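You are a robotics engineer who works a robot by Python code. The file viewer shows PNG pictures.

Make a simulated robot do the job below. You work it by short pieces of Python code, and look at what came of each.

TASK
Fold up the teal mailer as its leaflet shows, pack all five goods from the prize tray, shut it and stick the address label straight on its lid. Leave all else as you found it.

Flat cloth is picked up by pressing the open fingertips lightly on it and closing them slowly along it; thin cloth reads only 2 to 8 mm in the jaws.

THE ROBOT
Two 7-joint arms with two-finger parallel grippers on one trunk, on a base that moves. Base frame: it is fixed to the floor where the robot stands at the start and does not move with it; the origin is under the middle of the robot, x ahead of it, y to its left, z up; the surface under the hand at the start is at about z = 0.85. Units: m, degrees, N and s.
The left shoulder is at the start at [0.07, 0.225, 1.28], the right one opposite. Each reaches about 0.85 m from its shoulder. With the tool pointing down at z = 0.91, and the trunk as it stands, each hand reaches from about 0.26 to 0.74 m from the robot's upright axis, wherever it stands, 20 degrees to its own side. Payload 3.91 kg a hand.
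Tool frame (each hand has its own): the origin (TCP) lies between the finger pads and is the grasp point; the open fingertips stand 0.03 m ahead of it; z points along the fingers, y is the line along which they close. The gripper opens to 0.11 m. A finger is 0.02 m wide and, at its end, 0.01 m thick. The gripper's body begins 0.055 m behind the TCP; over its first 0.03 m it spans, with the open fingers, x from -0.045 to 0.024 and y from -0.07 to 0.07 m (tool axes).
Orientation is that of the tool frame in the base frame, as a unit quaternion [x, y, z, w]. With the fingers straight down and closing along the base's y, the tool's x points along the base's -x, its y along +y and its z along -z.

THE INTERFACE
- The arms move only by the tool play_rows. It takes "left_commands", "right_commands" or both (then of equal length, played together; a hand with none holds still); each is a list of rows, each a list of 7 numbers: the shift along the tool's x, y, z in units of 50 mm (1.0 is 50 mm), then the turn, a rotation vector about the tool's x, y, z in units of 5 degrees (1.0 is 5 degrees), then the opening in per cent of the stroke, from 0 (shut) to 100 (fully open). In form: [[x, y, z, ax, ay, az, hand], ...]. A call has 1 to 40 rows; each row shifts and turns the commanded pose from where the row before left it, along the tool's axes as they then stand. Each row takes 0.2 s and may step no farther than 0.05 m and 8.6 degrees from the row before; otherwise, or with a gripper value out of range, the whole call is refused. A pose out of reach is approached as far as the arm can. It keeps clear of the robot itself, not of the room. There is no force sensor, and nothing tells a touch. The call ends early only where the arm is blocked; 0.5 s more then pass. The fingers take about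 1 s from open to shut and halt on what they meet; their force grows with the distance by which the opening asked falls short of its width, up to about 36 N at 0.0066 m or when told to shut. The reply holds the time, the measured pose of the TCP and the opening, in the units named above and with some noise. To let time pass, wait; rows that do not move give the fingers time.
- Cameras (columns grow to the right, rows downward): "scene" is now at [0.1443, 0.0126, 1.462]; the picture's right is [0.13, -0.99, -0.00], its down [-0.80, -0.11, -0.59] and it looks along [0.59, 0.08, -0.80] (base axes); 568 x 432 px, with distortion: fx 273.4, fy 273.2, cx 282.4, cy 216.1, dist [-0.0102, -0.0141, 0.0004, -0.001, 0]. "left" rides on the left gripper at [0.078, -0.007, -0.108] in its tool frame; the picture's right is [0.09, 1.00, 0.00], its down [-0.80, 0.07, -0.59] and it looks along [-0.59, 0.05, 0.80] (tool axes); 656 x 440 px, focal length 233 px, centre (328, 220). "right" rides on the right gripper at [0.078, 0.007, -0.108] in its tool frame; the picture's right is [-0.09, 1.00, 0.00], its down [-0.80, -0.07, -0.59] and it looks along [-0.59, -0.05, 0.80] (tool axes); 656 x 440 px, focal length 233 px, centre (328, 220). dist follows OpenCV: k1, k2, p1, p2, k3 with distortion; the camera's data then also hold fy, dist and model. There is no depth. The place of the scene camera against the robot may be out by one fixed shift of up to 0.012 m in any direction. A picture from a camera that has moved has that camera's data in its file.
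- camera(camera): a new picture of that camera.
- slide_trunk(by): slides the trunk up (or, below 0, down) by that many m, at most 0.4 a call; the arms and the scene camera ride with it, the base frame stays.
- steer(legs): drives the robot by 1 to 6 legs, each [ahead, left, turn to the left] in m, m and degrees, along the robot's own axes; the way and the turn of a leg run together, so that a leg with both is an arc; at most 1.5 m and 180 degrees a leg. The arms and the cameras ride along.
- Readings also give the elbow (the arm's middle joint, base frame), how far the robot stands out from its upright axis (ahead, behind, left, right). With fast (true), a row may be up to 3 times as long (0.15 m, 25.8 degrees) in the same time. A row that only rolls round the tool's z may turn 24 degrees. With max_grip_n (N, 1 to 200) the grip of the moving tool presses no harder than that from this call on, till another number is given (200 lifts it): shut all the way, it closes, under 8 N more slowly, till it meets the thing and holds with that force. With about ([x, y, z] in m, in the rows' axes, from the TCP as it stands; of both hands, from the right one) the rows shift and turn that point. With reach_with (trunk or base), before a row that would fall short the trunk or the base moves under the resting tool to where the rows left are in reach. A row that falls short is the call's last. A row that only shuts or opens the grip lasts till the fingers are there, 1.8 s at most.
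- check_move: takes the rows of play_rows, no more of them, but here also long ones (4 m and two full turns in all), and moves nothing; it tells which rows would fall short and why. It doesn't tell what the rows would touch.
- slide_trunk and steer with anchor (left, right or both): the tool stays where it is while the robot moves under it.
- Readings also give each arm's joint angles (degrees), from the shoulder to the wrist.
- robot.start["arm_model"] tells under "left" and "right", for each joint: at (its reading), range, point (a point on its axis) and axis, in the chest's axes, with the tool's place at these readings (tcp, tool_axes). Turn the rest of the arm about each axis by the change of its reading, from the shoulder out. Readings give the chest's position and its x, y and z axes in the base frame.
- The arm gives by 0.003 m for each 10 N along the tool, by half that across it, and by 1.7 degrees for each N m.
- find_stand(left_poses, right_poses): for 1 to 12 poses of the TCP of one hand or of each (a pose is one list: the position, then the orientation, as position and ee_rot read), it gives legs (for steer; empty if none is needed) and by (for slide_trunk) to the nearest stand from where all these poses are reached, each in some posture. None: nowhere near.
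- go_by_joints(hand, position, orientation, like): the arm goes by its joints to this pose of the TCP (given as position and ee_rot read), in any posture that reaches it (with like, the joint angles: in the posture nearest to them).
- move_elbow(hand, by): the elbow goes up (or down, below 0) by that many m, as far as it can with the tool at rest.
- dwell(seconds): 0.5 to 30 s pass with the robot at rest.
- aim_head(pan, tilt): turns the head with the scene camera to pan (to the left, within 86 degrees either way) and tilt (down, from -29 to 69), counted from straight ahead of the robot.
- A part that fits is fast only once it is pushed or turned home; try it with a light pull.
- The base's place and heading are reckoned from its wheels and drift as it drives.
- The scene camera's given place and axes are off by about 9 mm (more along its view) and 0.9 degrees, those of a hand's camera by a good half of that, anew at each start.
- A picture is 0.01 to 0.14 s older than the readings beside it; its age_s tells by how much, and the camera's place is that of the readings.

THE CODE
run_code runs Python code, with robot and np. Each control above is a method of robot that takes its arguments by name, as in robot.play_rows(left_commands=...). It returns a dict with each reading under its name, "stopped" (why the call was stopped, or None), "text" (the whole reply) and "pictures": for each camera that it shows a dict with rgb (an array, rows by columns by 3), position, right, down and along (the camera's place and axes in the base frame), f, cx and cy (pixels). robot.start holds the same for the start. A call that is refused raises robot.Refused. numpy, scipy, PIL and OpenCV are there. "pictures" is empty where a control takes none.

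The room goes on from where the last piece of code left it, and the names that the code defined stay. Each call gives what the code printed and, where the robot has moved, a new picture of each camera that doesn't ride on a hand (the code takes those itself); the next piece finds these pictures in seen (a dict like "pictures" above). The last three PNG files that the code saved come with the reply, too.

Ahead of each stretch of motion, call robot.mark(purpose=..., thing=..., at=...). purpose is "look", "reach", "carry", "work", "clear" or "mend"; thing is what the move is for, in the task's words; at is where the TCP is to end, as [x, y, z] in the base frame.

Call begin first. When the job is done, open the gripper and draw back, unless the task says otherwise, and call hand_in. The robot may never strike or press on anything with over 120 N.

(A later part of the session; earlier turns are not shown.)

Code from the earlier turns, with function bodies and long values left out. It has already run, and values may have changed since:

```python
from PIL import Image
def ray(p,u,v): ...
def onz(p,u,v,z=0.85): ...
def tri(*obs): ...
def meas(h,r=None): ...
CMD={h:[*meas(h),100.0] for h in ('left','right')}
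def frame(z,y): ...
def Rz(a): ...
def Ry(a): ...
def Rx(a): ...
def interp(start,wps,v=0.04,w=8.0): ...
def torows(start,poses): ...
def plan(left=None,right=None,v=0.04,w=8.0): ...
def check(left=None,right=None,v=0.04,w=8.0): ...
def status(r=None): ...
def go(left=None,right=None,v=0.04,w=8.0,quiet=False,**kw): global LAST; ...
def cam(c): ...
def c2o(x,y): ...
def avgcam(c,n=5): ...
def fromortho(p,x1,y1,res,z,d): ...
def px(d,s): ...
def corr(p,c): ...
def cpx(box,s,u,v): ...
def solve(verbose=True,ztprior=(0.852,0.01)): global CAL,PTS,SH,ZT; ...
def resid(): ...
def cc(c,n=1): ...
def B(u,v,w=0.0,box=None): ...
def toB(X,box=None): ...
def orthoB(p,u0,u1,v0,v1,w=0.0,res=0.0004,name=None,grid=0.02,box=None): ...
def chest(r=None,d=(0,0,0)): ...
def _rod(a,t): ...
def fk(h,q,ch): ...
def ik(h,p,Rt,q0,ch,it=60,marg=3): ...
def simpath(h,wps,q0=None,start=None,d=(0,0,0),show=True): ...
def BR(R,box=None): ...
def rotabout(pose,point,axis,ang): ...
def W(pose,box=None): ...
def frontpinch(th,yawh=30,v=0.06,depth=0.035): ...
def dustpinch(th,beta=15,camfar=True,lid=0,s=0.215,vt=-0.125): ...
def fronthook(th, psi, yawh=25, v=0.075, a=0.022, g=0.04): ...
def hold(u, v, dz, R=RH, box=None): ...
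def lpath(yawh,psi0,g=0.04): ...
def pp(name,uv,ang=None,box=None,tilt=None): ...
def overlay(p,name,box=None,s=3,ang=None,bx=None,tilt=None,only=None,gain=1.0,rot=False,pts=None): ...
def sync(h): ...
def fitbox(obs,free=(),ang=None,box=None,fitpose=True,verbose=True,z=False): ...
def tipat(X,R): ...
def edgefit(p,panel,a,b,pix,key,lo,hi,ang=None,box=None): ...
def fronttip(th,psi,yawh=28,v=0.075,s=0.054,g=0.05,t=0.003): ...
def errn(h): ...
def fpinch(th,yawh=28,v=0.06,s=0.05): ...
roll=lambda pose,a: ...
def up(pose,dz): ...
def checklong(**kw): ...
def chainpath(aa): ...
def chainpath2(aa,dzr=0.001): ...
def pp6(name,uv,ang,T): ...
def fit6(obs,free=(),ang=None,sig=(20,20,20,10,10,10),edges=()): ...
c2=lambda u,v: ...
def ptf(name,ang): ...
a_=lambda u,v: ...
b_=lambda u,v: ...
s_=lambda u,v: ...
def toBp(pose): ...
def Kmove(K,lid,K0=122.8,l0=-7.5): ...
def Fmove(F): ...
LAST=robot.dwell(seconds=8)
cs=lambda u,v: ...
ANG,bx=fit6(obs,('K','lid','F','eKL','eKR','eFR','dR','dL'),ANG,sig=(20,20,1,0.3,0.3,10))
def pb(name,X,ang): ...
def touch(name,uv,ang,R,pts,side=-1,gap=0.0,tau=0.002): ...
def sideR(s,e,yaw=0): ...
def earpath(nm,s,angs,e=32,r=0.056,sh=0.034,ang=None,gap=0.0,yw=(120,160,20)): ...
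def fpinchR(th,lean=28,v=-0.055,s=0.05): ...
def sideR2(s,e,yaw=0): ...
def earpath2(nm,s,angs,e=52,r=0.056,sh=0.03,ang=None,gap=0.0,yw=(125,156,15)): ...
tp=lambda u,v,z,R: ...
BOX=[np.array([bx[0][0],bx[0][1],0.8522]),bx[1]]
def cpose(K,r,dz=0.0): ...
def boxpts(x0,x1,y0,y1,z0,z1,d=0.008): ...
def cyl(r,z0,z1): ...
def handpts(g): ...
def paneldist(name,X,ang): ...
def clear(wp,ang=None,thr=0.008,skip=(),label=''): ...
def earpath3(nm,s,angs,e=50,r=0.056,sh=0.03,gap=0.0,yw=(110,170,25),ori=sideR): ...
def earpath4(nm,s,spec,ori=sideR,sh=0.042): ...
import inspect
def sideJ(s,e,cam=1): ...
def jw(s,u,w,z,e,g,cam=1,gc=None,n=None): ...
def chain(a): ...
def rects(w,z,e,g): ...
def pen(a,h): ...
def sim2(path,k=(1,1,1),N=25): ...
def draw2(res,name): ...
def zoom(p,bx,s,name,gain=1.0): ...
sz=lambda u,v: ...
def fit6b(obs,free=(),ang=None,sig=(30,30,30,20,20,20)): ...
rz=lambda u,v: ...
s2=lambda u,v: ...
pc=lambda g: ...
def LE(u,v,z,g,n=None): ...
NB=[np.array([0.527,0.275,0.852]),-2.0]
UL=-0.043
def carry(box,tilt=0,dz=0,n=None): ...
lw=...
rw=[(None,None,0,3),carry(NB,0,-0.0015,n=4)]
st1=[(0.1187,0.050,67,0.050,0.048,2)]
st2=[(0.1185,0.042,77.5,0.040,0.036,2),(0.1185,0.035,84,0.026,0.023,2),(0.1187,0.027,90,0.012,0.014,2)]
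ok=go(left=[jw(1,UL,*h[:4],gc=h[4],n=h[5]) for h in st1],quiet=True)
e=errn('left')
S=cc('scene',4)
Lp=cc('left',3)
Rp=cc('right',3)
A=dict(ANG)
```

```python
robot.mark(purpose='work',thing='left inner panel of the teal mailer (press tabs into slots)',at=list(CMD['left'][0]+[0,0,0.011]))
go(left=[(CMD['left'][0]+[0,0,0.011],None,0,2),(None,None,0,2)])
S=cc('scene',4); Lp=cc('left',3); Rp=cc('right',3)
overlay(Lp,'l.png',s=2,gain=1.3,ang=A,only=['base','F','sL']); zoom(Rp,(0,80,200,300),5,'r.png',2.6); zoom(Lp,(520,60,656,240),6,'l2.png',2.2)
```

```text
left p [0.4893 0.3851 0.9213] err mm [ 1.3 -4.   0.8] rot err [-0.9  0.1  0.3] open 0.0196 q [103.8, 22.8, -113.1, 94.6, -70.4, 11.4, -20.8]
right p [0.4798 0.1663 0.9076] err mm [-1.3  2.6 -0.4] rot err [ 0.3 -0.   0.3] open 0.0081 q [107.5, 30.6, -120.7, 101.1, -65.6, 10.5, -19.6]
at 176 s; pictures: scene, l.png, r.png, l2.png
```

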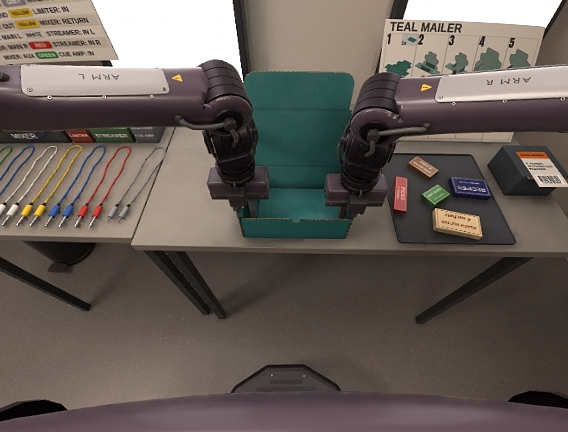

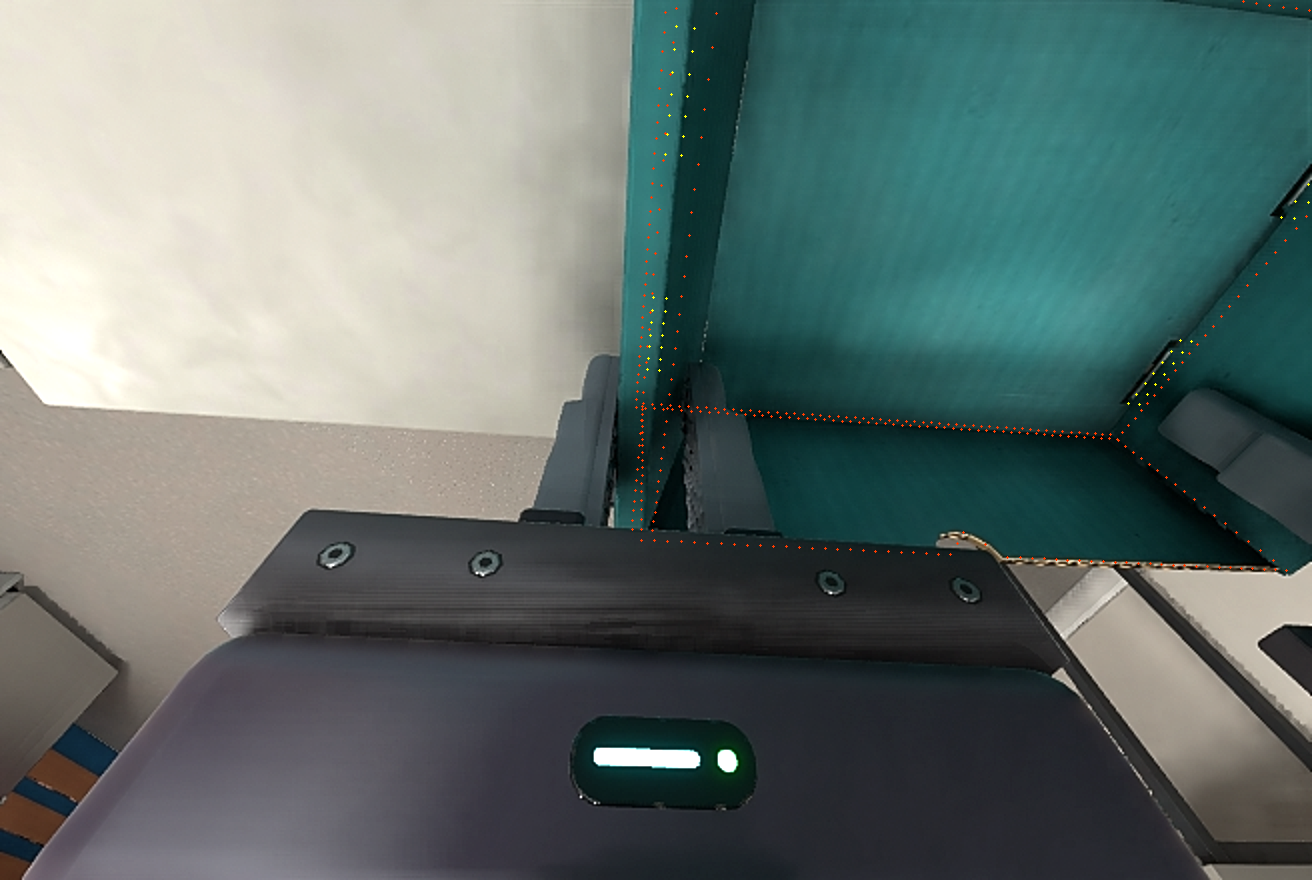

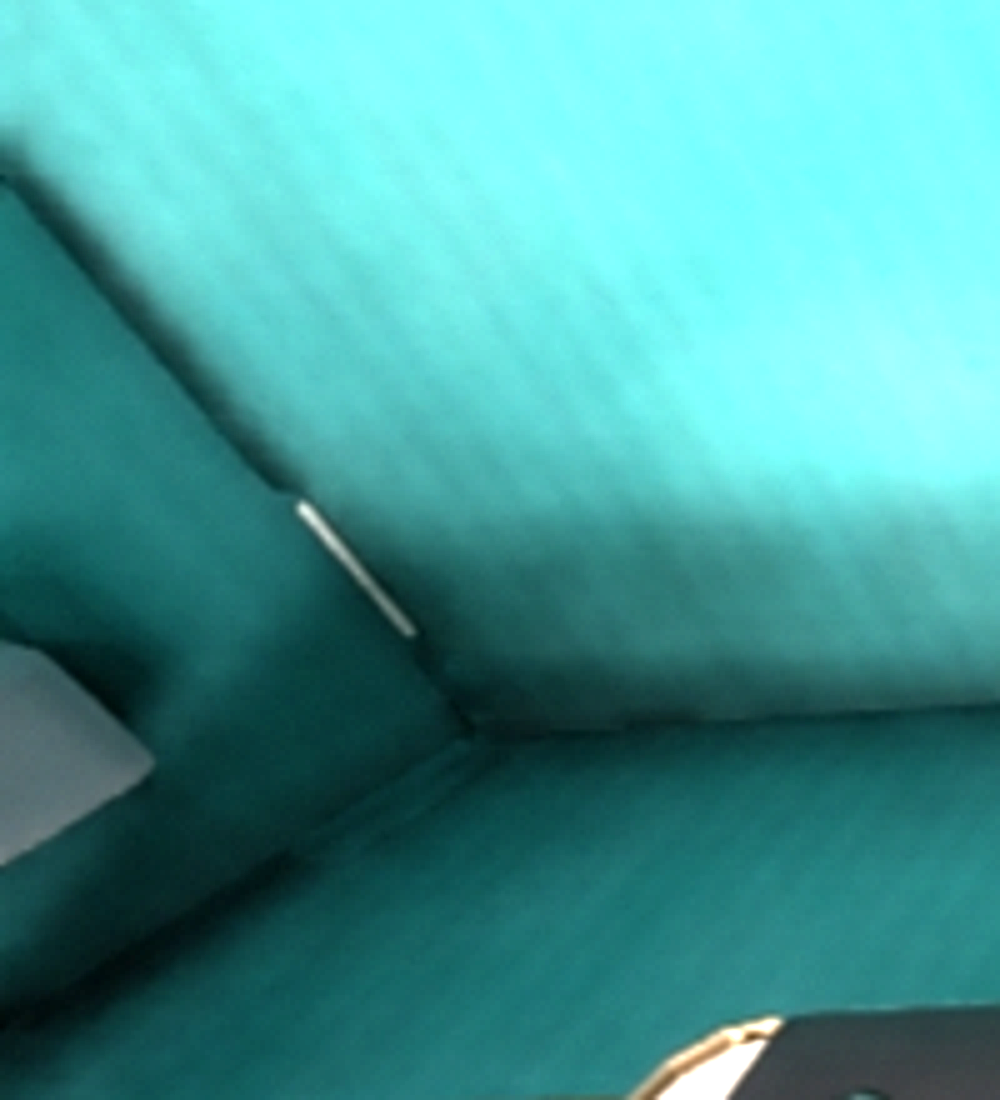

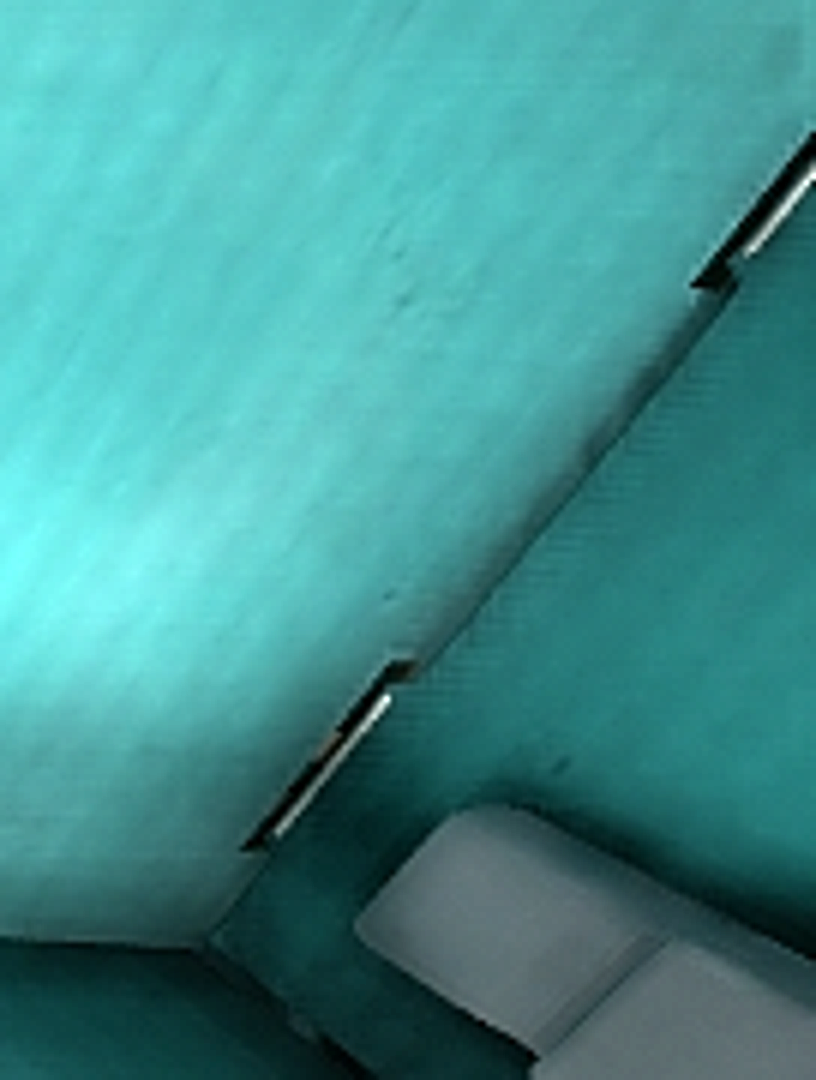

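```python
lw=[jw(1,UL,0.1175,0.038,90,0.030,gc=0.036,n=2),jw(1,UL,0.1185,0.036,90,0.036,n=1),jw(1,UL,0.1185,0.012,90,0.036,n=2),jw(1,UL,0.1180,0.013,90,0.024,gc=0.018,n=1),jw(1,UL,0.1175,0.014,90,0.010,gc=0.0,n=2),(None,None,0,2)]
robot.mark(purpose='mend',thing='left inner panel of the teal mailer (press tabs into slots)',at=list(lw[-2][0]))
go(left=lw)
S=cc('scene',4); Lp=cc('left',4); Rp=cc('right',4)
zoom(Lp,(0,0,656,440),2,'l.png',1.6); zoom(Rp,(0,80,200,300),5,'r.png',2.6); zoom(Lp,(520,60,656,240),6,'l2.png',2.2)
```

```text
left p [0.4903 0.3882 0.8979] err mm [ 2.3 -0.7  1.4] rot err [0.  0.1 0.4] open 0.0087 q [101.2, 21.9, -114.4, 93.0, -69.2, 9.2, -21.3]
right p [0.4797 0.1627 0.9083] err mm [-1.4 -1.   0.3] rot err [-0.2 -0.2  0.1] open 0.008 q [107.6, 30.4, -120.9, 101.1, -66.0, 10.2, -19.4]
at 178 s; pictures: scene, l.png, r.png, l2.png
```

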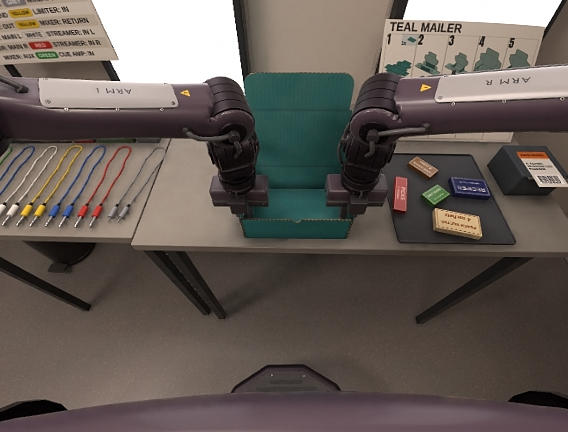

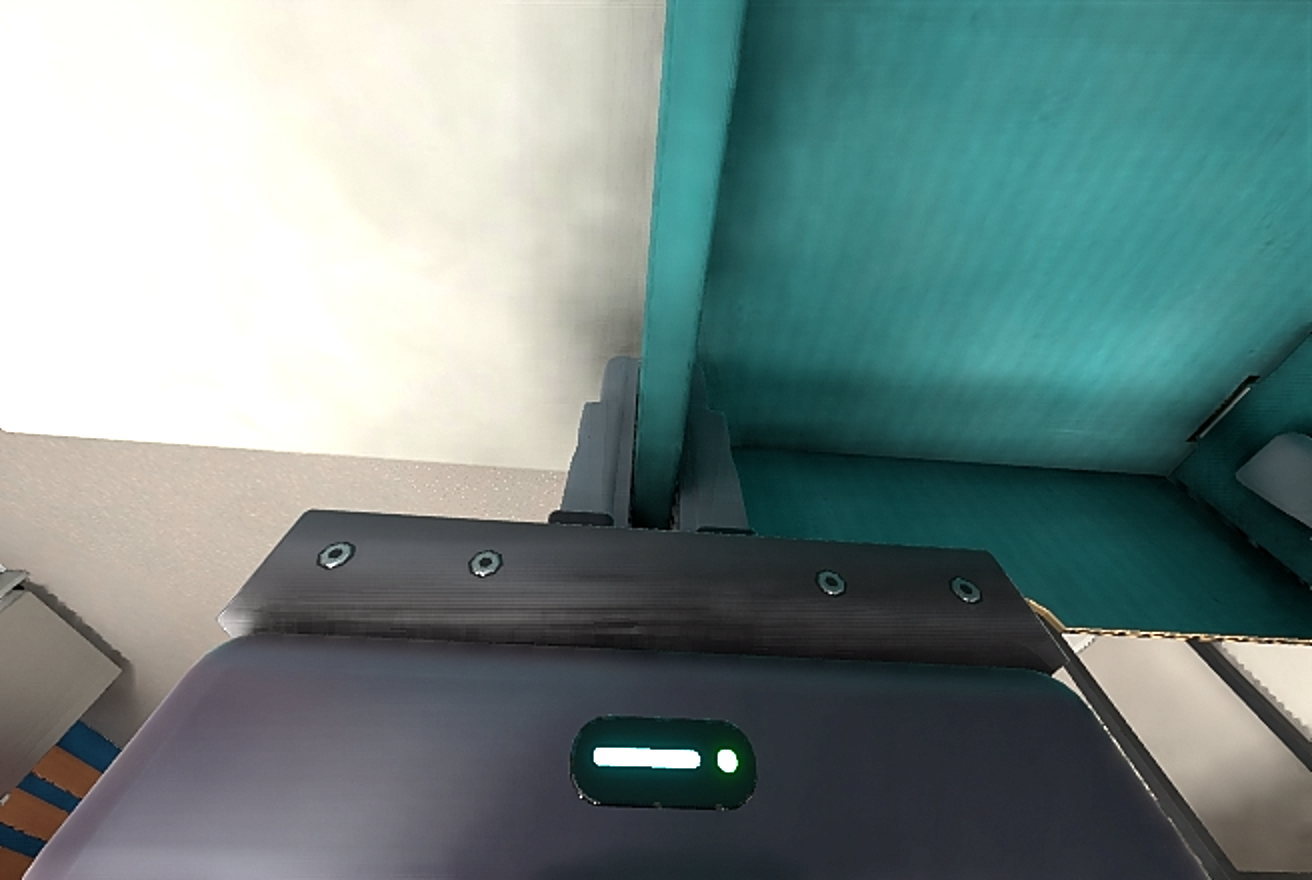

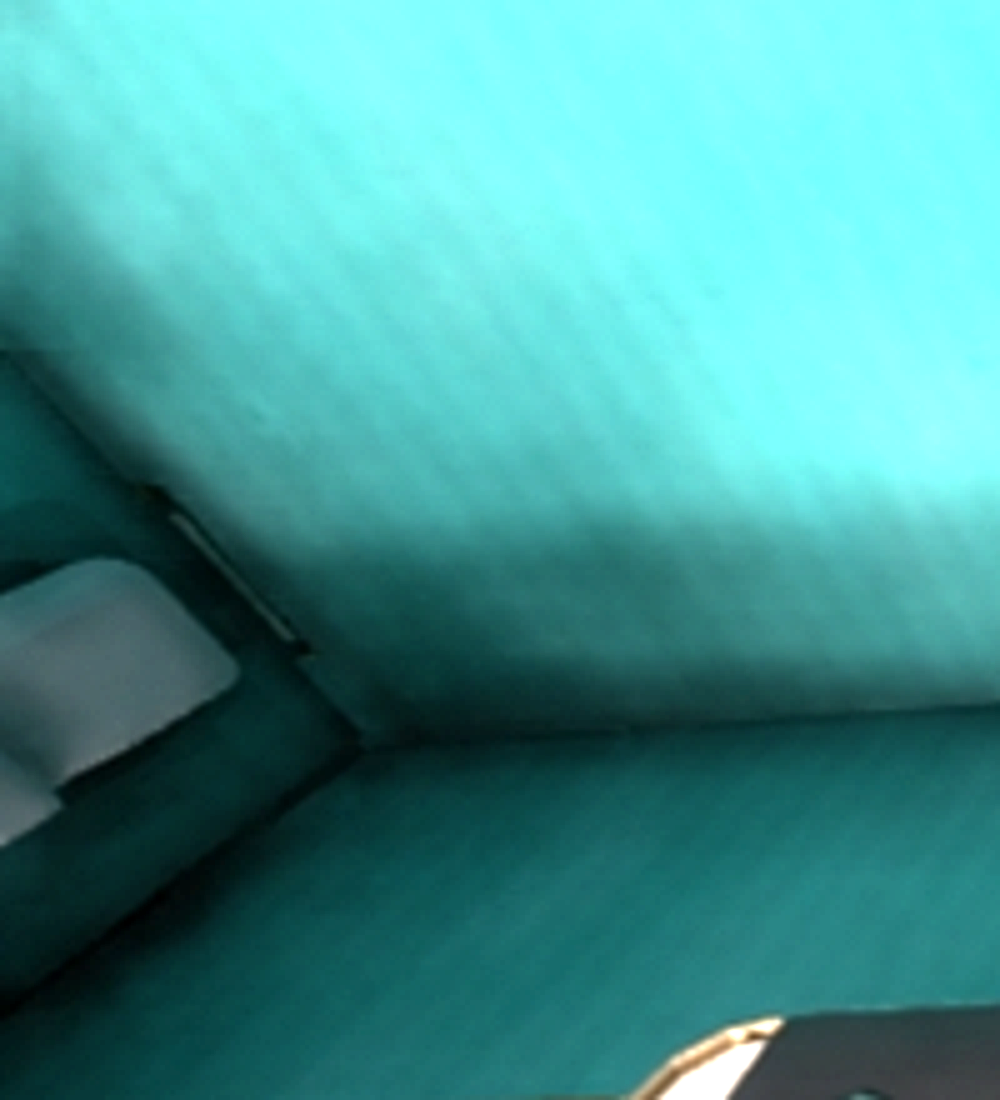

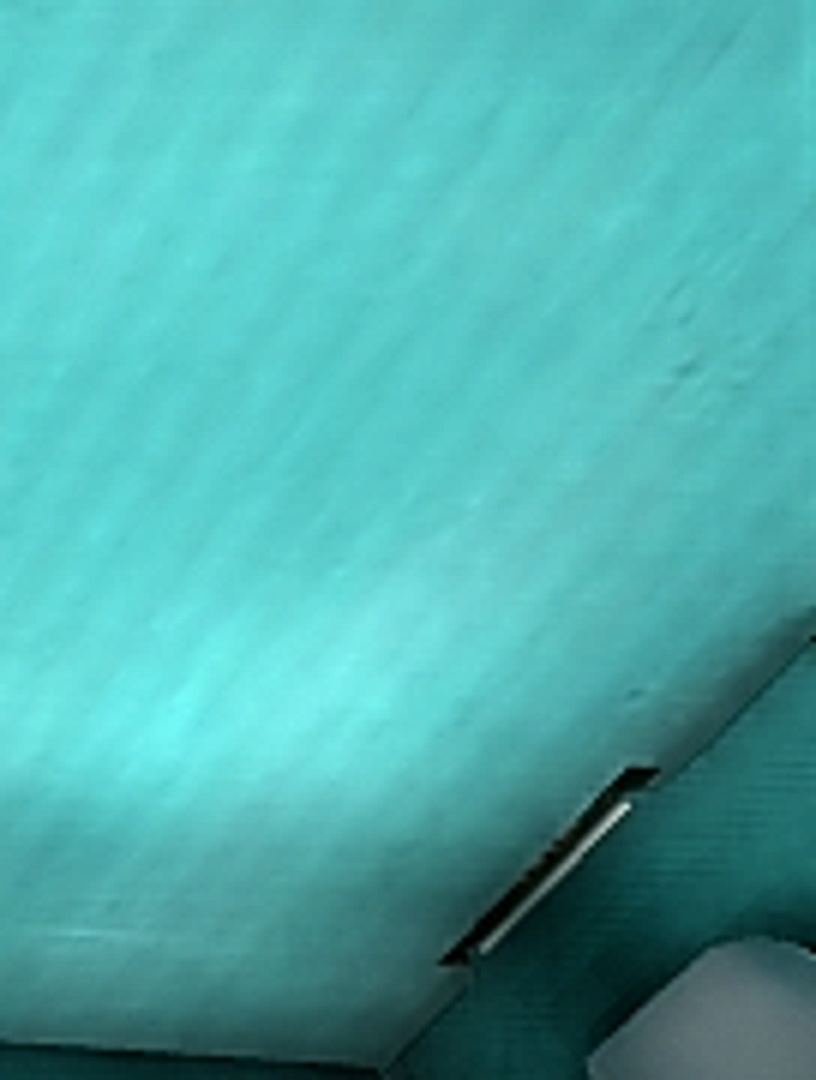

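```python
Lp0,Rp0=Lp,Rp
robot.mark(purpose='work',thing='inner panels of the teal mailer (press tabs home)',at=list(CMD['right'][0]+[0,0,-0.008]))
go(left=[(None,None,0,2),(CMD['left'][0]+[0,0,-0.007],None,0,2)],right=[(None,None,0,2),(CMD['right'][0]+[0,0,-0.008],None,0,2)],max_grip_n=6)
L1=cc('left',3); R1=cc('right',3)
robot.mark(purpose='clear',thing='side walls of the teal mailer',at=list(CMD['right'][0]+[0,0,0.008]))
go(left=[(CMD['left'][0]+[0,0,0.003],None,pc(0.014),1),(CMD['left'][0]+[0,0,0.007],None,pc(0.026),2)],right=[(CMD['right'][0]+[0,0,0.003],None,pc(0.014),1),(CMD['right'][0]+[0,0,0.008],None,pc(0.026),2)])
S=cc('scene',4); Lp=cc('left',4); Rp=cc('right',4)
def strip(ps,bx,s,name,gain):
    ims=[np.array(Image.fromarray(p['rgb']).crop(bx).resize(((bx[2]-bx[0])*s,(bx[3]-bx[1])*s),Image.BICUBIC)) for p in ps]
    Image.fromarray(np.clip(np.hstack(ims)*float(gain),0,255).astype(np.uint8)).save(name)
strip([Lp0,L1,Lp],(576,150,656,260),6,'l2.png',2.4); strip([Rp0,R1,Rp],(0,130,90,250),5,'r2.png',3.5); zoom(Lp,(0,0,656,440),2,'l.png',1.6)
```

```text
left p [0.4899 0.3881 0.8978] err mm [ 1.9 -0.8  8.3] rot err [0.1 0.1 0.5] open 0.0086 q [100.9, 21.5, -114.4, 92.1, -69.4, 9.5, -21.6]
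right p [0.4784 0.1623 0.9036] err mm [-2.7 -1.4  3.6] rot err [-0.2 -0.5  0.3] open 0.0092 q [106.8, 30.2, -121.1, 100.3, -65.4, 9.8, -20.0]
left p [0.4892 0.389  0.8977] err mm [1.2 0.1 1.2] rot err [0.  0.2 0.2] open 0.0265 q [101.7, 21.8, -115.5, 93.2, -68.4, 9.7, -21.1]
right p [0.4804 0.1631 0.9081] err mm [-0.7 -0.6  0.1] rot err [-0.3  0.  -0. ] open 0.0264 q [107.3, 30.3, -120.8, 100.7, -66.2, 10.2, -19.5]
at 182 s; pictures: scene, l2.png, r2.png, l.png
```

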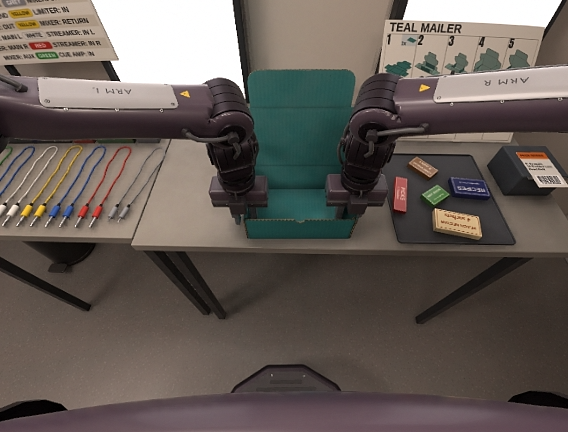

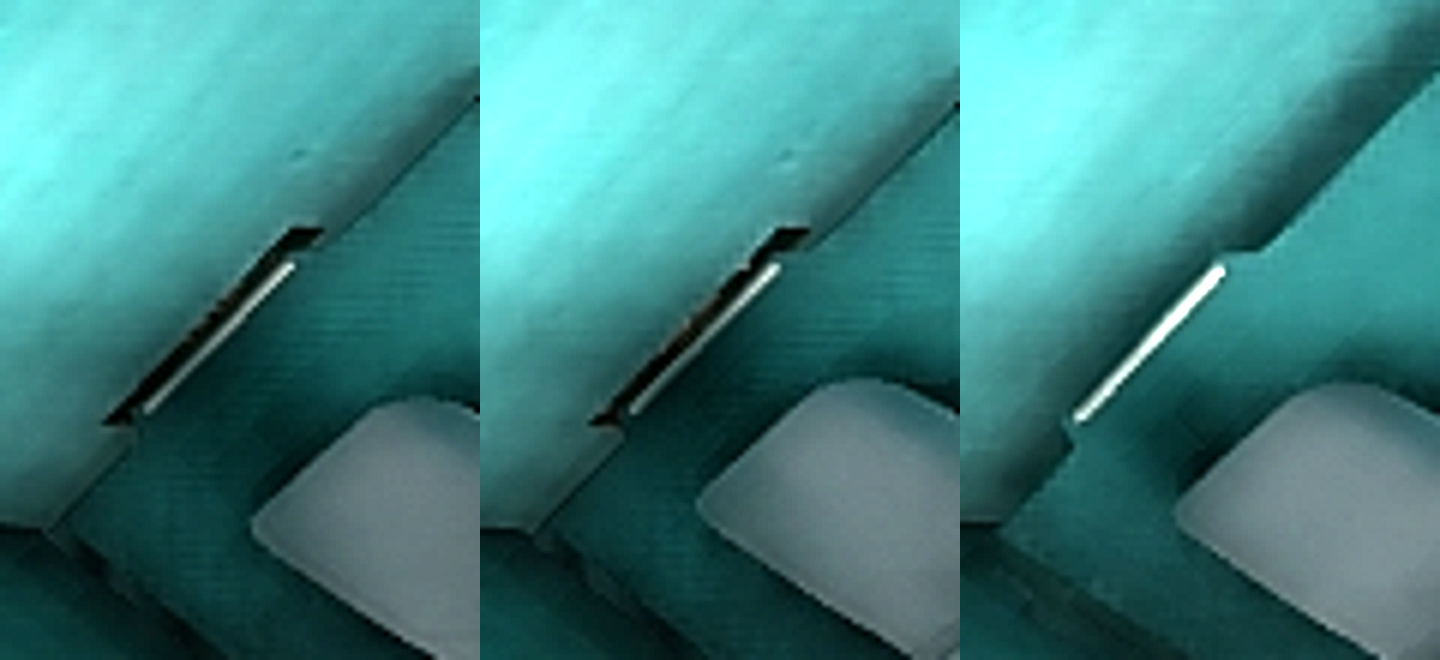

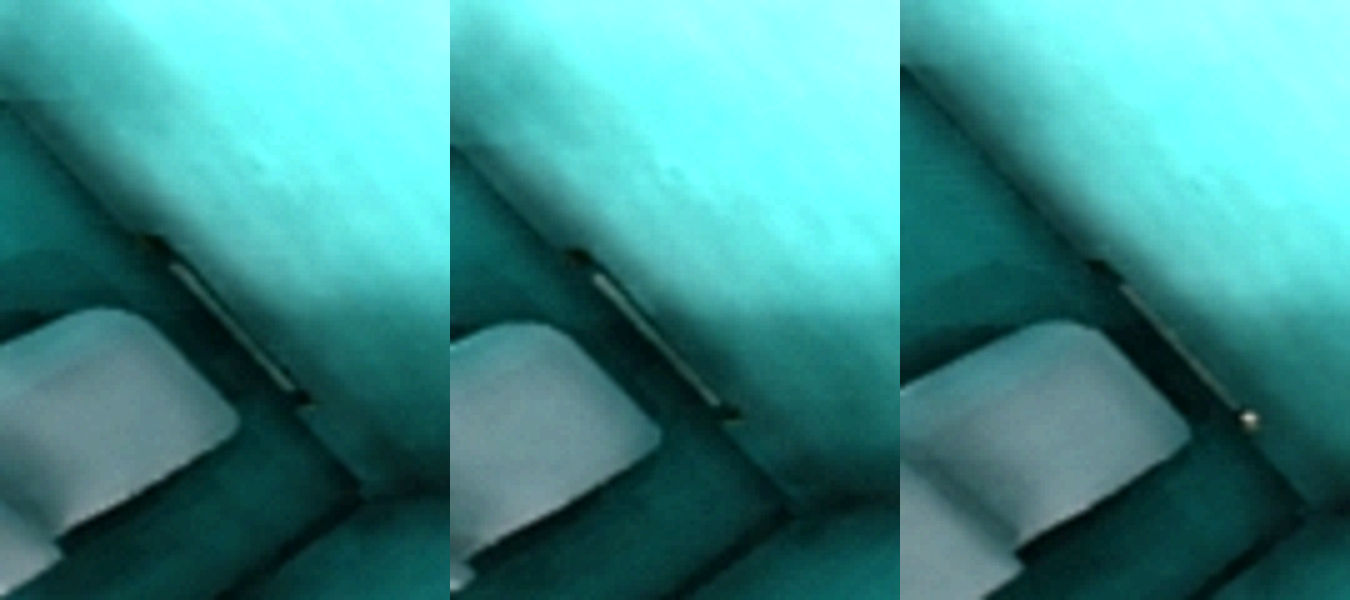

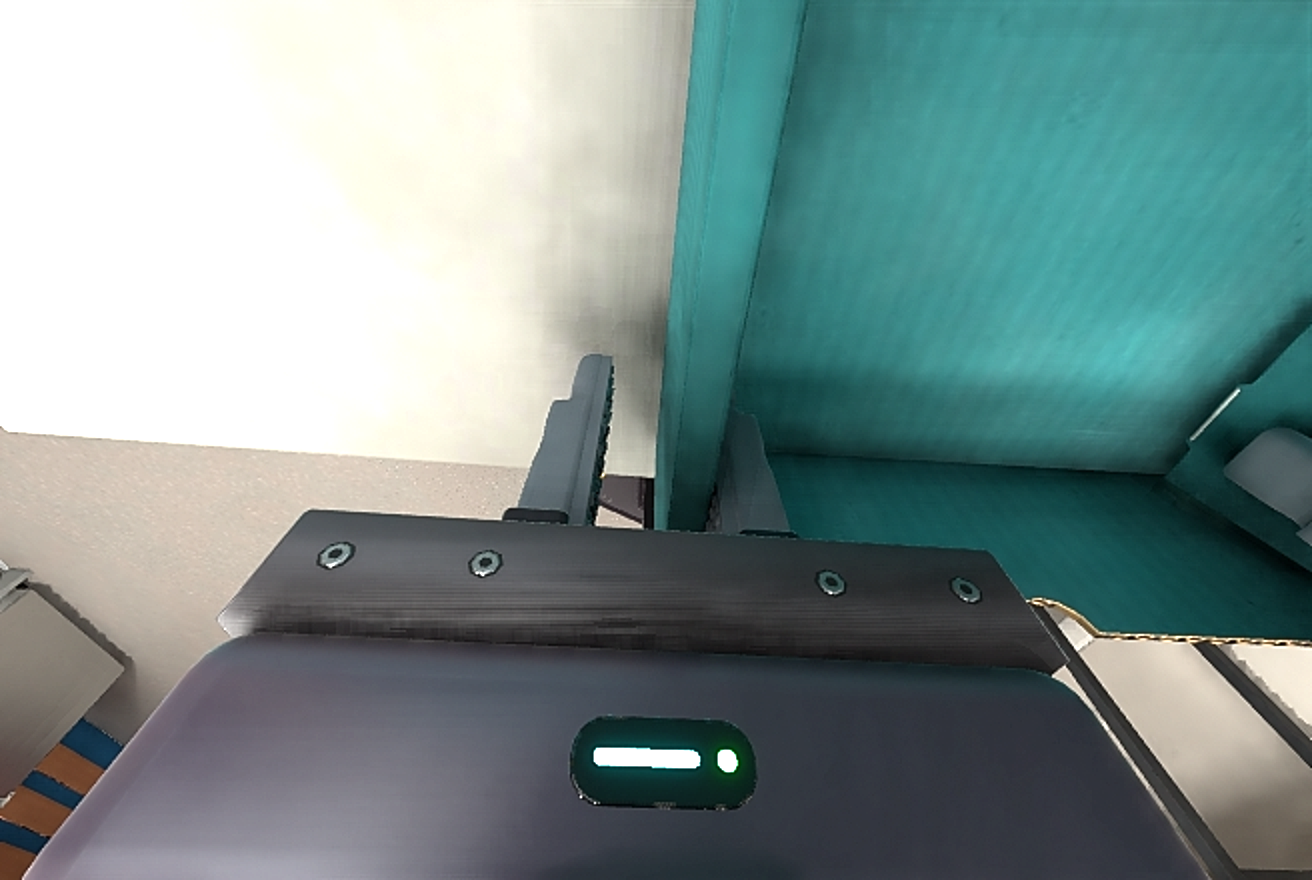

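```python
def onplane(p,px,n,d):
    o=p['position']; r=ray(p,np.array(px,float)) if True else None
    return o+r*((d-o@n)/(r@n))
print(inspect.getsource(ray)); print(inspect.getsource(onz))
nv=Rz(BOX[1]).apply([0,1,0])
def probe(p,off,s,slot,pts,face):
    Sx=[toB(onz(p,cpx(off,s,*q),0.852)) for q in slot]; print('slot near edge',np.round(Sx,4).tolist())
    v=np.mean([x[1] for x in Sx]); v+=np.sign(v)*face
    for k,q in pts.items(): print(k,np.round(toB(onplane(p,cpx(off,s,*q),nv,B(0,v,0)@nv)),4))
print('right, squeezed'); probe(Lp0,(576,150),6,[(287,228),(103,422)],dict(w1=(293,266),w2=(146,410),e1=(330,240),e2=(478,98),e3=(137,430),e4=(50,528)),0.0015)
print('right, pressed'); probe(L1,(576,150),6,[(775-480,228),(588-480,423)],dict(w1=(778-480,266),w2=(631-480,412),e1=(812-480,246),e2=(958-480,103),e3=(622-480,432),e4=(533-480,530)),0.0015)
print('left, squeezed'); probe(Rp0,(0,130),5,[(163,236),(316,404)],dict(w1=(173,265),w2=(293,389),e1=(130,240),e2=(15,120),e3=(305,418),e4=(362,488)),0.0015)
print('left, open'); probe(Rp,(0,130),5,[(1105-900,261),(1258-900,424)],dict(w1=(1124-900,287),w2=(1240-900,410),e1=(1085-900,262),e2=(905-900,70),e3=(1255-900,440),e4=(1305-900,510)),0.0005)
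zoom(Rp,(0,0,656,440),2,'r.png',1.6); zoom(Rp,(0,110,100,250),8,'r2.png',4.0); zoom(S,(230,170,370,250),8,'s2.png',1.6)
```

```text
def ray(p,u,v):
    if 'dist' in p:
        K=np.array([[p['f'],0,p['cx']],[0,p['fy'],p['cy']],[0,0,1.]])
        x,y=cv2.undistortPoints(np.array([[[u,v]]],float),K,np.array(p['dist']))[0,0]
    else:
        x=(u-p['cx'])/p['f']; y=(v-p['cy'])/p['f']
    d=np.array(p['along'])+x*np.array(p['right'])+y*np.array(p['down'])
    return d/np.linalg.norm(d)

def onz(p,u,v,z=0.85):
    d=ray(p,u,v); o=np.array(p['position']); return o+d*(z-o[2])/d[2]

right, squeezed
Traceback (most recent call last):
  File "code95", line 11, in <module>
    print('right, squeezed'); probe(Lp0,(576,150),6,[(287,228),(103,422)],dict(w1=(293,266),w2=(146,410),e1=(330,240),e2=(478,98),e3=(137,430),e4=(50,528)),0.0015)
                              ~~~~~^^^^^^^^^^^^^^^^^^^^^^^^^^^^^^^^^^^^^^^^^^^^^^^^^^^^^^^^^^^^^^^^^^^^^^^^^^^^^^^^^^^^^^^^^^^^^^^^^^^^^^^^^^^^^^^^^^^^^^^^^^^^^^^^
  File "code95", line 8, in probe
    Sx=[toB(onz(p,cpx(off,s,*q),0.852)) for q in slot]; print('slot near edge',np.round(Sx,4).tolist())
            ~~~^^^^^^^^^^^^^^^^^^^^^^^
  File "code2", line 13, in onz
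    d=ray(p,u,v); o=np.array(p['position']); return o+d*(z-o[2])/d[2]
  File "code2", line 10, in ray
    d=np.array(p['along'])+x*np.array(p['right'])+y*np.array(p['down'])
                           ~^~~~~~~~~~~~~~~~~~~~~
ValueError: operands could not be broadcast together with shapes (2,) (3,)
at 182 s; pictures: none, as the robot has not moved
```

```python
def onplane(p,px,n,d):
    o=p['position']; r=ray(p,*px); return o+r*((d-o@n)/(r@n))
def probe(p,off,s,slot,pts,face):
    Sx=[toB(onz(p,*cpx(off,s,*q),0.852)) for q in slot]; print('slot near edge',np.round(Sx,4).tolist())
    v=np.mean([x[1] for x in Sx]); v+=np.sign(v)*face
    print({k:np.round(toB(onplane(p,cpx(off,s,*q),nv,B(0,v,0)@nv))[[0,2]],4).tolist() for k,q in pts.items()})
print('right, squeezed'); probe(Lp0,(576,150),6,[(287,228),(103,422)],dict(w1=(293,266),w2=(146,410),e1=(330,240),e2=(478,98),e3=(137,430),e4=(50,528)),0.0015)
print('right, pressed'); probe(L1,(576,150),6,[(775-480,228),(588-480,423)],dict(w1=(778-480,266),w2=(631-480,412),e1=(812-480,246),e2=(958-480,103),e3=(622-480,432),e4=(533-480,530)),0.0015)
print('left, squeezed'); probe(Rp0,(0,130),5,[(163,236),(316,404)],dict(w1=(173,265),w2=(293,389),e1=(130,240),e2=(15,120),e3=(305,418),e4=(362,488)),0.0015)
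print('left, open'); probe(Rp,(0,130),5,[(1105-900,261),(1258-900,424)],dict(w1=(1124-900,287),w2=(1240-900,410),e1=(1085-900,262),e2=(905-900,70),e3=(1255-900,440),e4=(1305-900,510)),0.0005)
zoom(Rp,(0,0,656,440),2,'r.png',1.6); zoom(Rp,(0,110,100,250),8,'r2.png',4.0); zoom(S,(230,170,370,250),8,'s2.png',1.6)
```

```text
right, squeezed
slot near edge [[-0.025, -0.1016, 0.0], [-0.0545, -0.1021, 0.0]]
{'w1': [-0.0288, 0.0023], 'w2': [-0.051, 0.0019], 'e1': [-0.0247, 0.0032], 'e2': [-0.0063, 0.0037], 'e3': [-0.0536, 0.0029], 'e4': [-0.07, 0.0038]}
right, pressed
slot near edge [[-0.0248, -0.1016, 0.0], [-0.0544, -0.1021, 0.0]]
{'w1': [-0.0287, 0.0021], 'w2': [-0.051, 0.002], 'e1': [-0.0253, 0.0032], 'e2': [-0.0069, 0.0034], 'e3': [-0.0536, 0.0029], 'e4': [-0.0701, 0.0037]}
left, squeezed
slot near edge [[-0.0257, 0.1058, 0.0], [-0.0553, 0.1055, 0.0]]
{'w1': [-0.03, 0.0007], 'w2': [-0.0524, -0.0001], 'e1': [-0.0249, 0.0027], 'e2': [-0.007, 0.0031], 'e3': [-0.0569, 0.0015], 'e4': [-0.0705, 0.0023]}
left, open
slot near edge [[-0.03, 0.1013, 0.0], [-0.0596, 0.1003, 0.0]]
{'w1': [-0.0341, 0.0005], 'w2': [-0.0568, -0.0001], 'e1': [-0.029, 0.0022], 'e2': [-0.0007, 0.0026], 'e3': [-0.0618, 0.0013], 'e4': [-0.0753, 0.0029]}
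at 182 s; pictures: r.png, r2.png, s2.png
```

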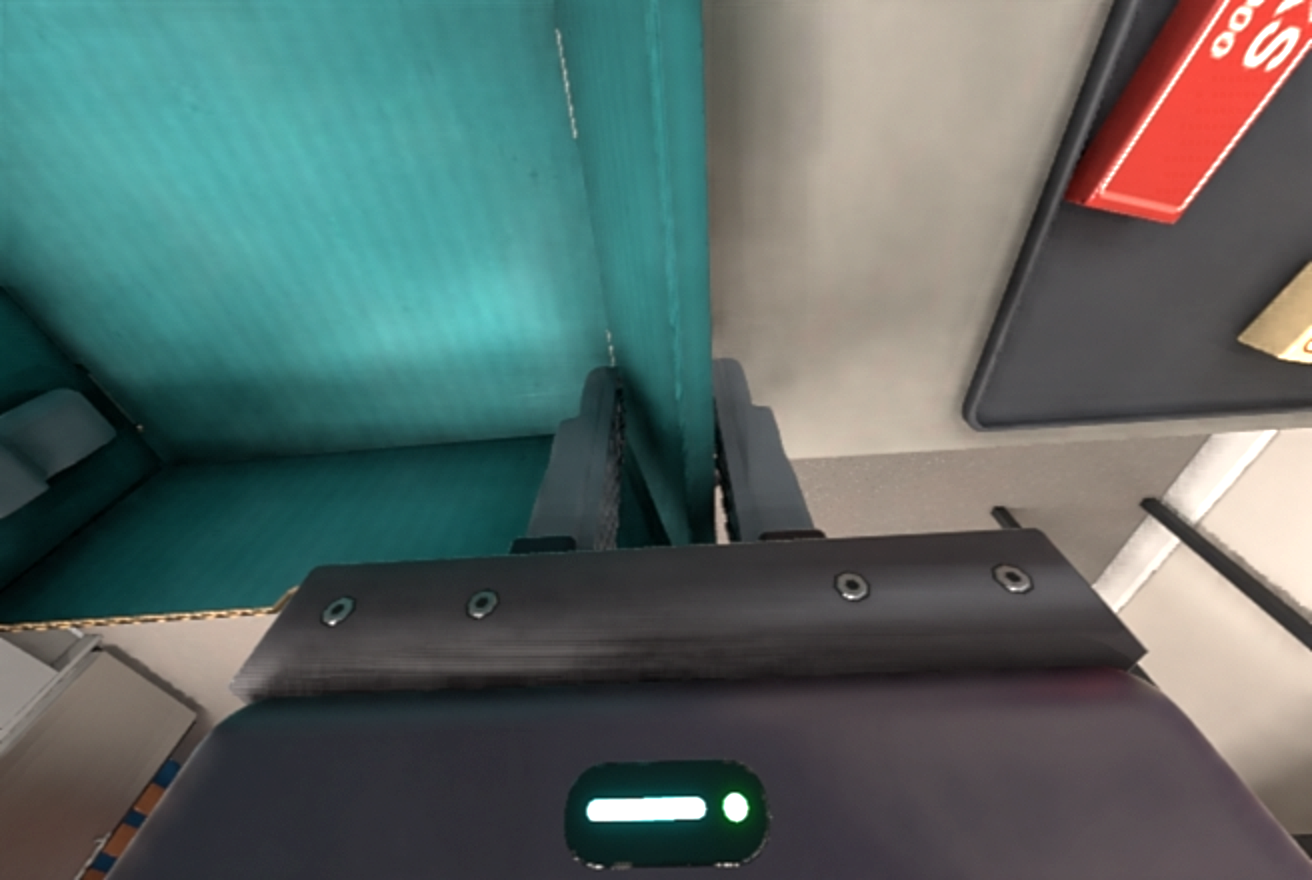

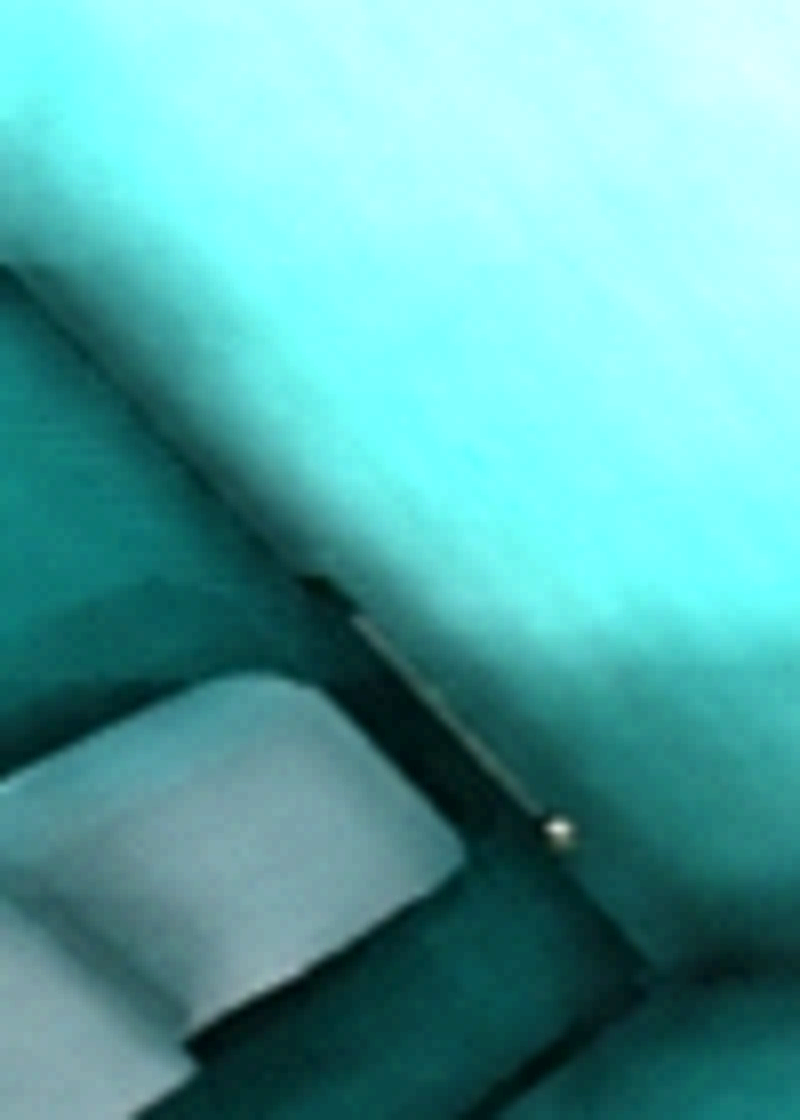

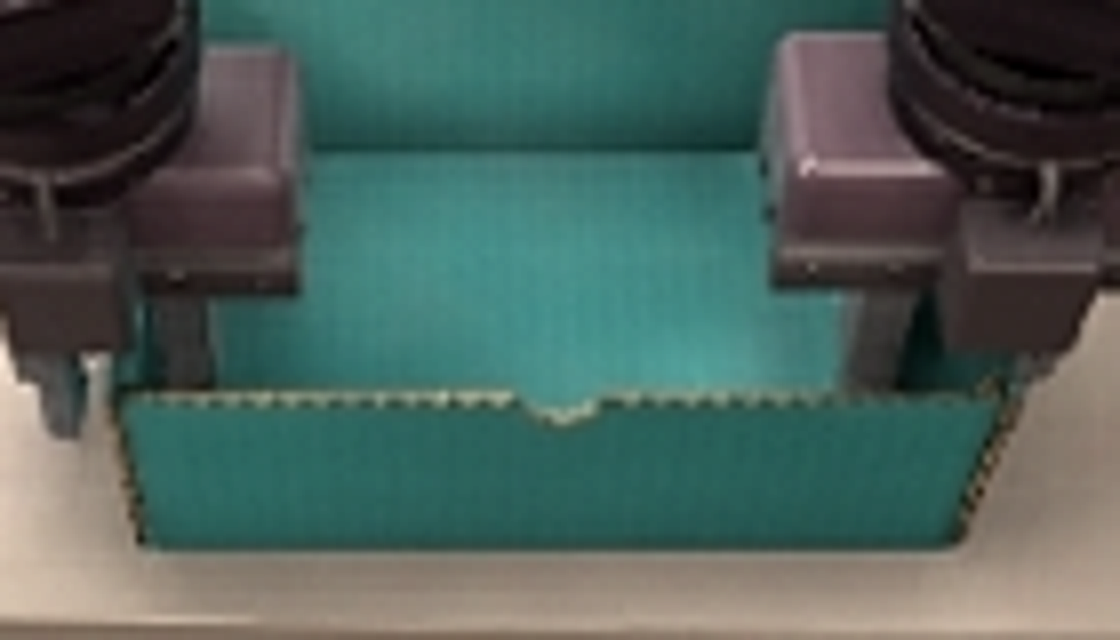

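```python
p0=CMD['right'][0].copy()
robot.mark(purpose='mend',thing='right inner panel of the teal mailer (press tabs into slots)',at=list(p0+[0,0,-0.012]))
go(right=[(p0+[0,0,-0.003],None,pc(0.026),1),(None,None,0,1)],max_grip_n=20)
L0=cc('left',3)
go(right=[(p0+[0,0,-0.020],None,0,4)],max_grip_n=20)
L1=cc('left',3)
strip([Lp0,L0,L1],(576,150,656,260),6,'l2.png',2.4)
```

```text
left p [0.4893 0.3893 0.8978] err mm [1.3 0.4 1.3] rot err [0.  0.2 0.2] open 0.0263 q [101.8, 21.8, -115.5, 93.2, -68.4, 9.7, -21.2]
right p [0.4809 0.1628 0.9047] err mm [-0.2 -0.9 -0.3] rot err [-0.2  0.1  0.1] open 0.0085 q [106.9, 30.3, -120.8, 100.5, -66.0, 10.2, -19.7]
left p [0.4889 0.3894 0.8982] err mm [0.9 0.5 1.7] rot err [0.  0.2 0.2] open 0.0263 q [101.6, 21.6, -115.6, 92.7, -68.3, 9.8, -21.5]
right p [0.4796 0.162  0.8975] err mm [-1.5 -1.7  9.5] rot err [-0.1 -0.7  0.1] open 0.0088 q [105.8, 30.2, -121.0, 100.0, -65.1, 8.8, -19.9]
at 186 s; pictures: scene, l2.png
```

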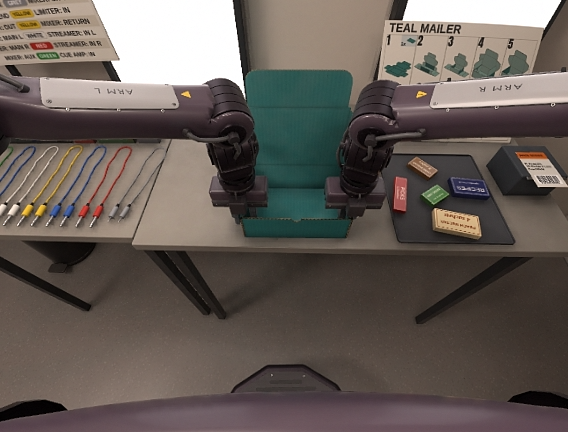

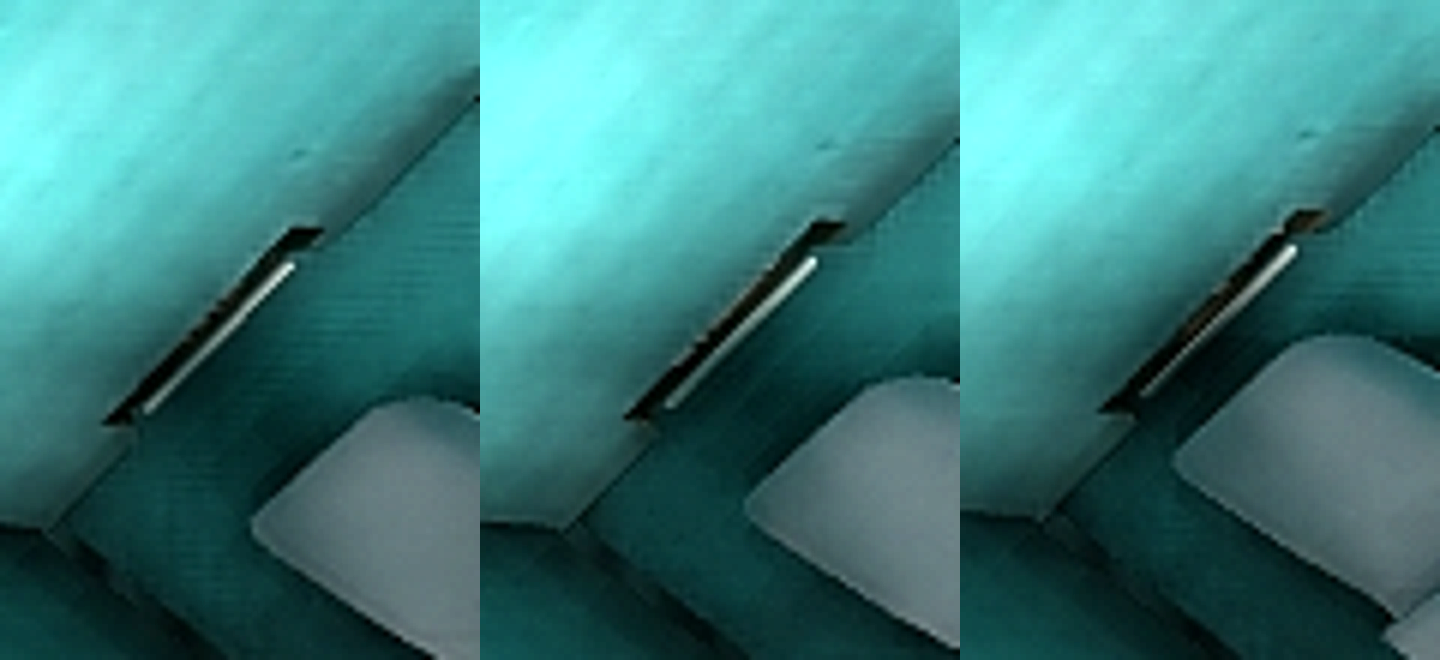

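```python
# box pose from the two hands
prm,Rrm=meas('right'); plm,Rlm=meas('left')
print(toB(prm),toB(plm))
VR=toB(prm)[1]
RT=BR(Ry(-20)*sideJ(-1,90)); print((Rz(-BOX[1])*RT).as_matrix().round(2))
def RP(u0,v,z,g,n=None):
    t=(Rz(-BOX[1])*RT).apply([0,0,0.031]); return (B(u0-t[0],v,z),RT,pc(g))+((n,) if n else ())
w_=RP(0.018,VR,0.044,0.009); clear(w_,dict(ANG,oL=90,sL=90,iL=90),thr=0.015)
print(toB(w_[0]+RT.apply([-0.045,0,-0.055])),toB(w_[0]+RT.apply([0.103,0,-0.098])))
simpath('right',[RP(0.018,VR,0.05,0.009),w_])
offR=np.array([0.001,0.001,0.0])
pl0=CMD['left'][0].copy()
robot.mark(purpose='mend',thing='right inner panel of the teal mailer (press tabs into slots)',at=list(w_[0]))
go(left=[(pl0+[0,-0.001,0],None,0,1),(None,None,0,2),(pl0+[0,-0.001,-0.005],None,0,1)],right=[(prm+offR,None,0,2),(prm+offR+[0,0.003,0.002],None,pc(0.017),2)],max_grip_n=20)
```

```text
[-0.0434 -0.1146  0.0455] [-0.0421  0.113   0.0462]
[[ 0.94  0.    0.34]
 [ 0.   -1.    0.  ]
 [ 0.34 -0.   -0.94]]
 [ 0.018 -0.115  0.016] ['body-oR 11', 'body-sR 9', 'body-iR 11', 'housing-eFR 8', 'housing-oR 4', 'housing-sR 2', 'housing-iR 4', 'camera-lid 13', 'camera-dR 13', 'tips-base 12', 'tips-eFR 5', 'tips-eKR 1', 'tips-oR 2', 'tips-iR 0', 'tips-table 14', 'shanks-eFR 1', 'shanks-eKR 1', 'shanks-oR 2', 'shanks-sR 0', 'shanks-iR 0']
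[-0.0537 -0.1146  0.0803] [ 0.0707 -0.1146  0.1713]
right [0.53  0.16  0.902] q [ 106.   32. -123.  103.  -57.  -11.  -19.] err 0.0mm 0.0deg elbow [ 0.33 -0.07  1.28] wrist [0.47 0.16 1.08]
right [0.53  0.16  0.896] q [ 106.   31. -124.  102.  -56.  -11.  -19.] err 0.0mm 0.0deg elbow [ 0.33 -0.06  1.28] wrist [0.47 0.16 1.07]
left p [0.4901 0.389  0.8949] err mm [2.1 1.1 3.4] rot err [-0.1 -0.2  0.2] open 0.0089 q [101.4, 21.8, -115.5, 93.0, -68.0, 9.1, -21.3]
right p [0.4791 0.1645 0.8992] err mm [-1.5 -1.5 -0.3] rot err [-0.  0. -0.] open 0.0169 q [105.9, 30.2, -120.6, 100.2, -65.6, 9.4, -19.7]
at 188 s; pictures: scene
```

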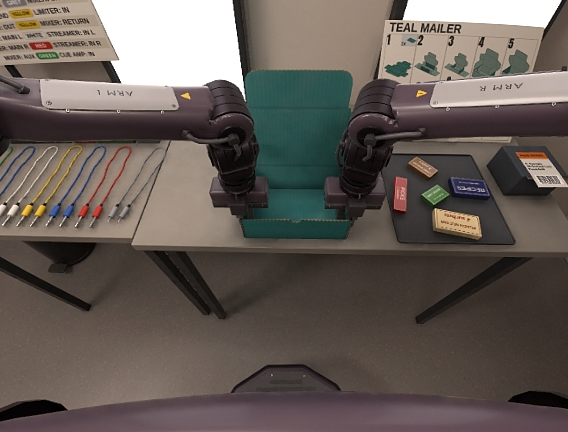

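```python
sync('right')
go(right=[RP(0.018,-0.1115,0.052,0.017,4),RP(0.018,-0.1135,0.050,0.0,2),(None,None,0,1)],max_grip_n=5,quiet=True); print(errn('right'),LAST['right_opening'])
L0=cc('left',3); e0=errn('right')[2]
go(right=[RP(0.018,-0.1135,0.0345-e0/1000,0.0,3)])
L1=cc('left',3); print(toB(meas('right')[0]))
strip([L0,L1],(536,60,656,260),5,'l2.png',2.4); S=cc('scene',4); zoom(S,(230,120,420,260),6,'s2.png',1.6)
```

```text
[-0.1  0.3 -0.8] 0.0093
left p [0.4908 0.388  0.8943] err mm [2.8 0.1 2.8] rot err [-0.1 -0.3  0.5] open 0.0089 q [101.5, 21.7, -115.4, 92.8, -68.1, 9.3, -21.0]
right p [0.5301 0.1616 0.8928] err mm [-0.3  0.3  5.5] rot err [-0.1 -0.3  0.5] open 0.0094 q [106.0, 31.6, -123.8, 103.6, -56.1, -11.9, -18.7]
[ 0.0071 -0.1132  0.0408]
at 191 s; pictures: scene, l2.png, s2.png
```

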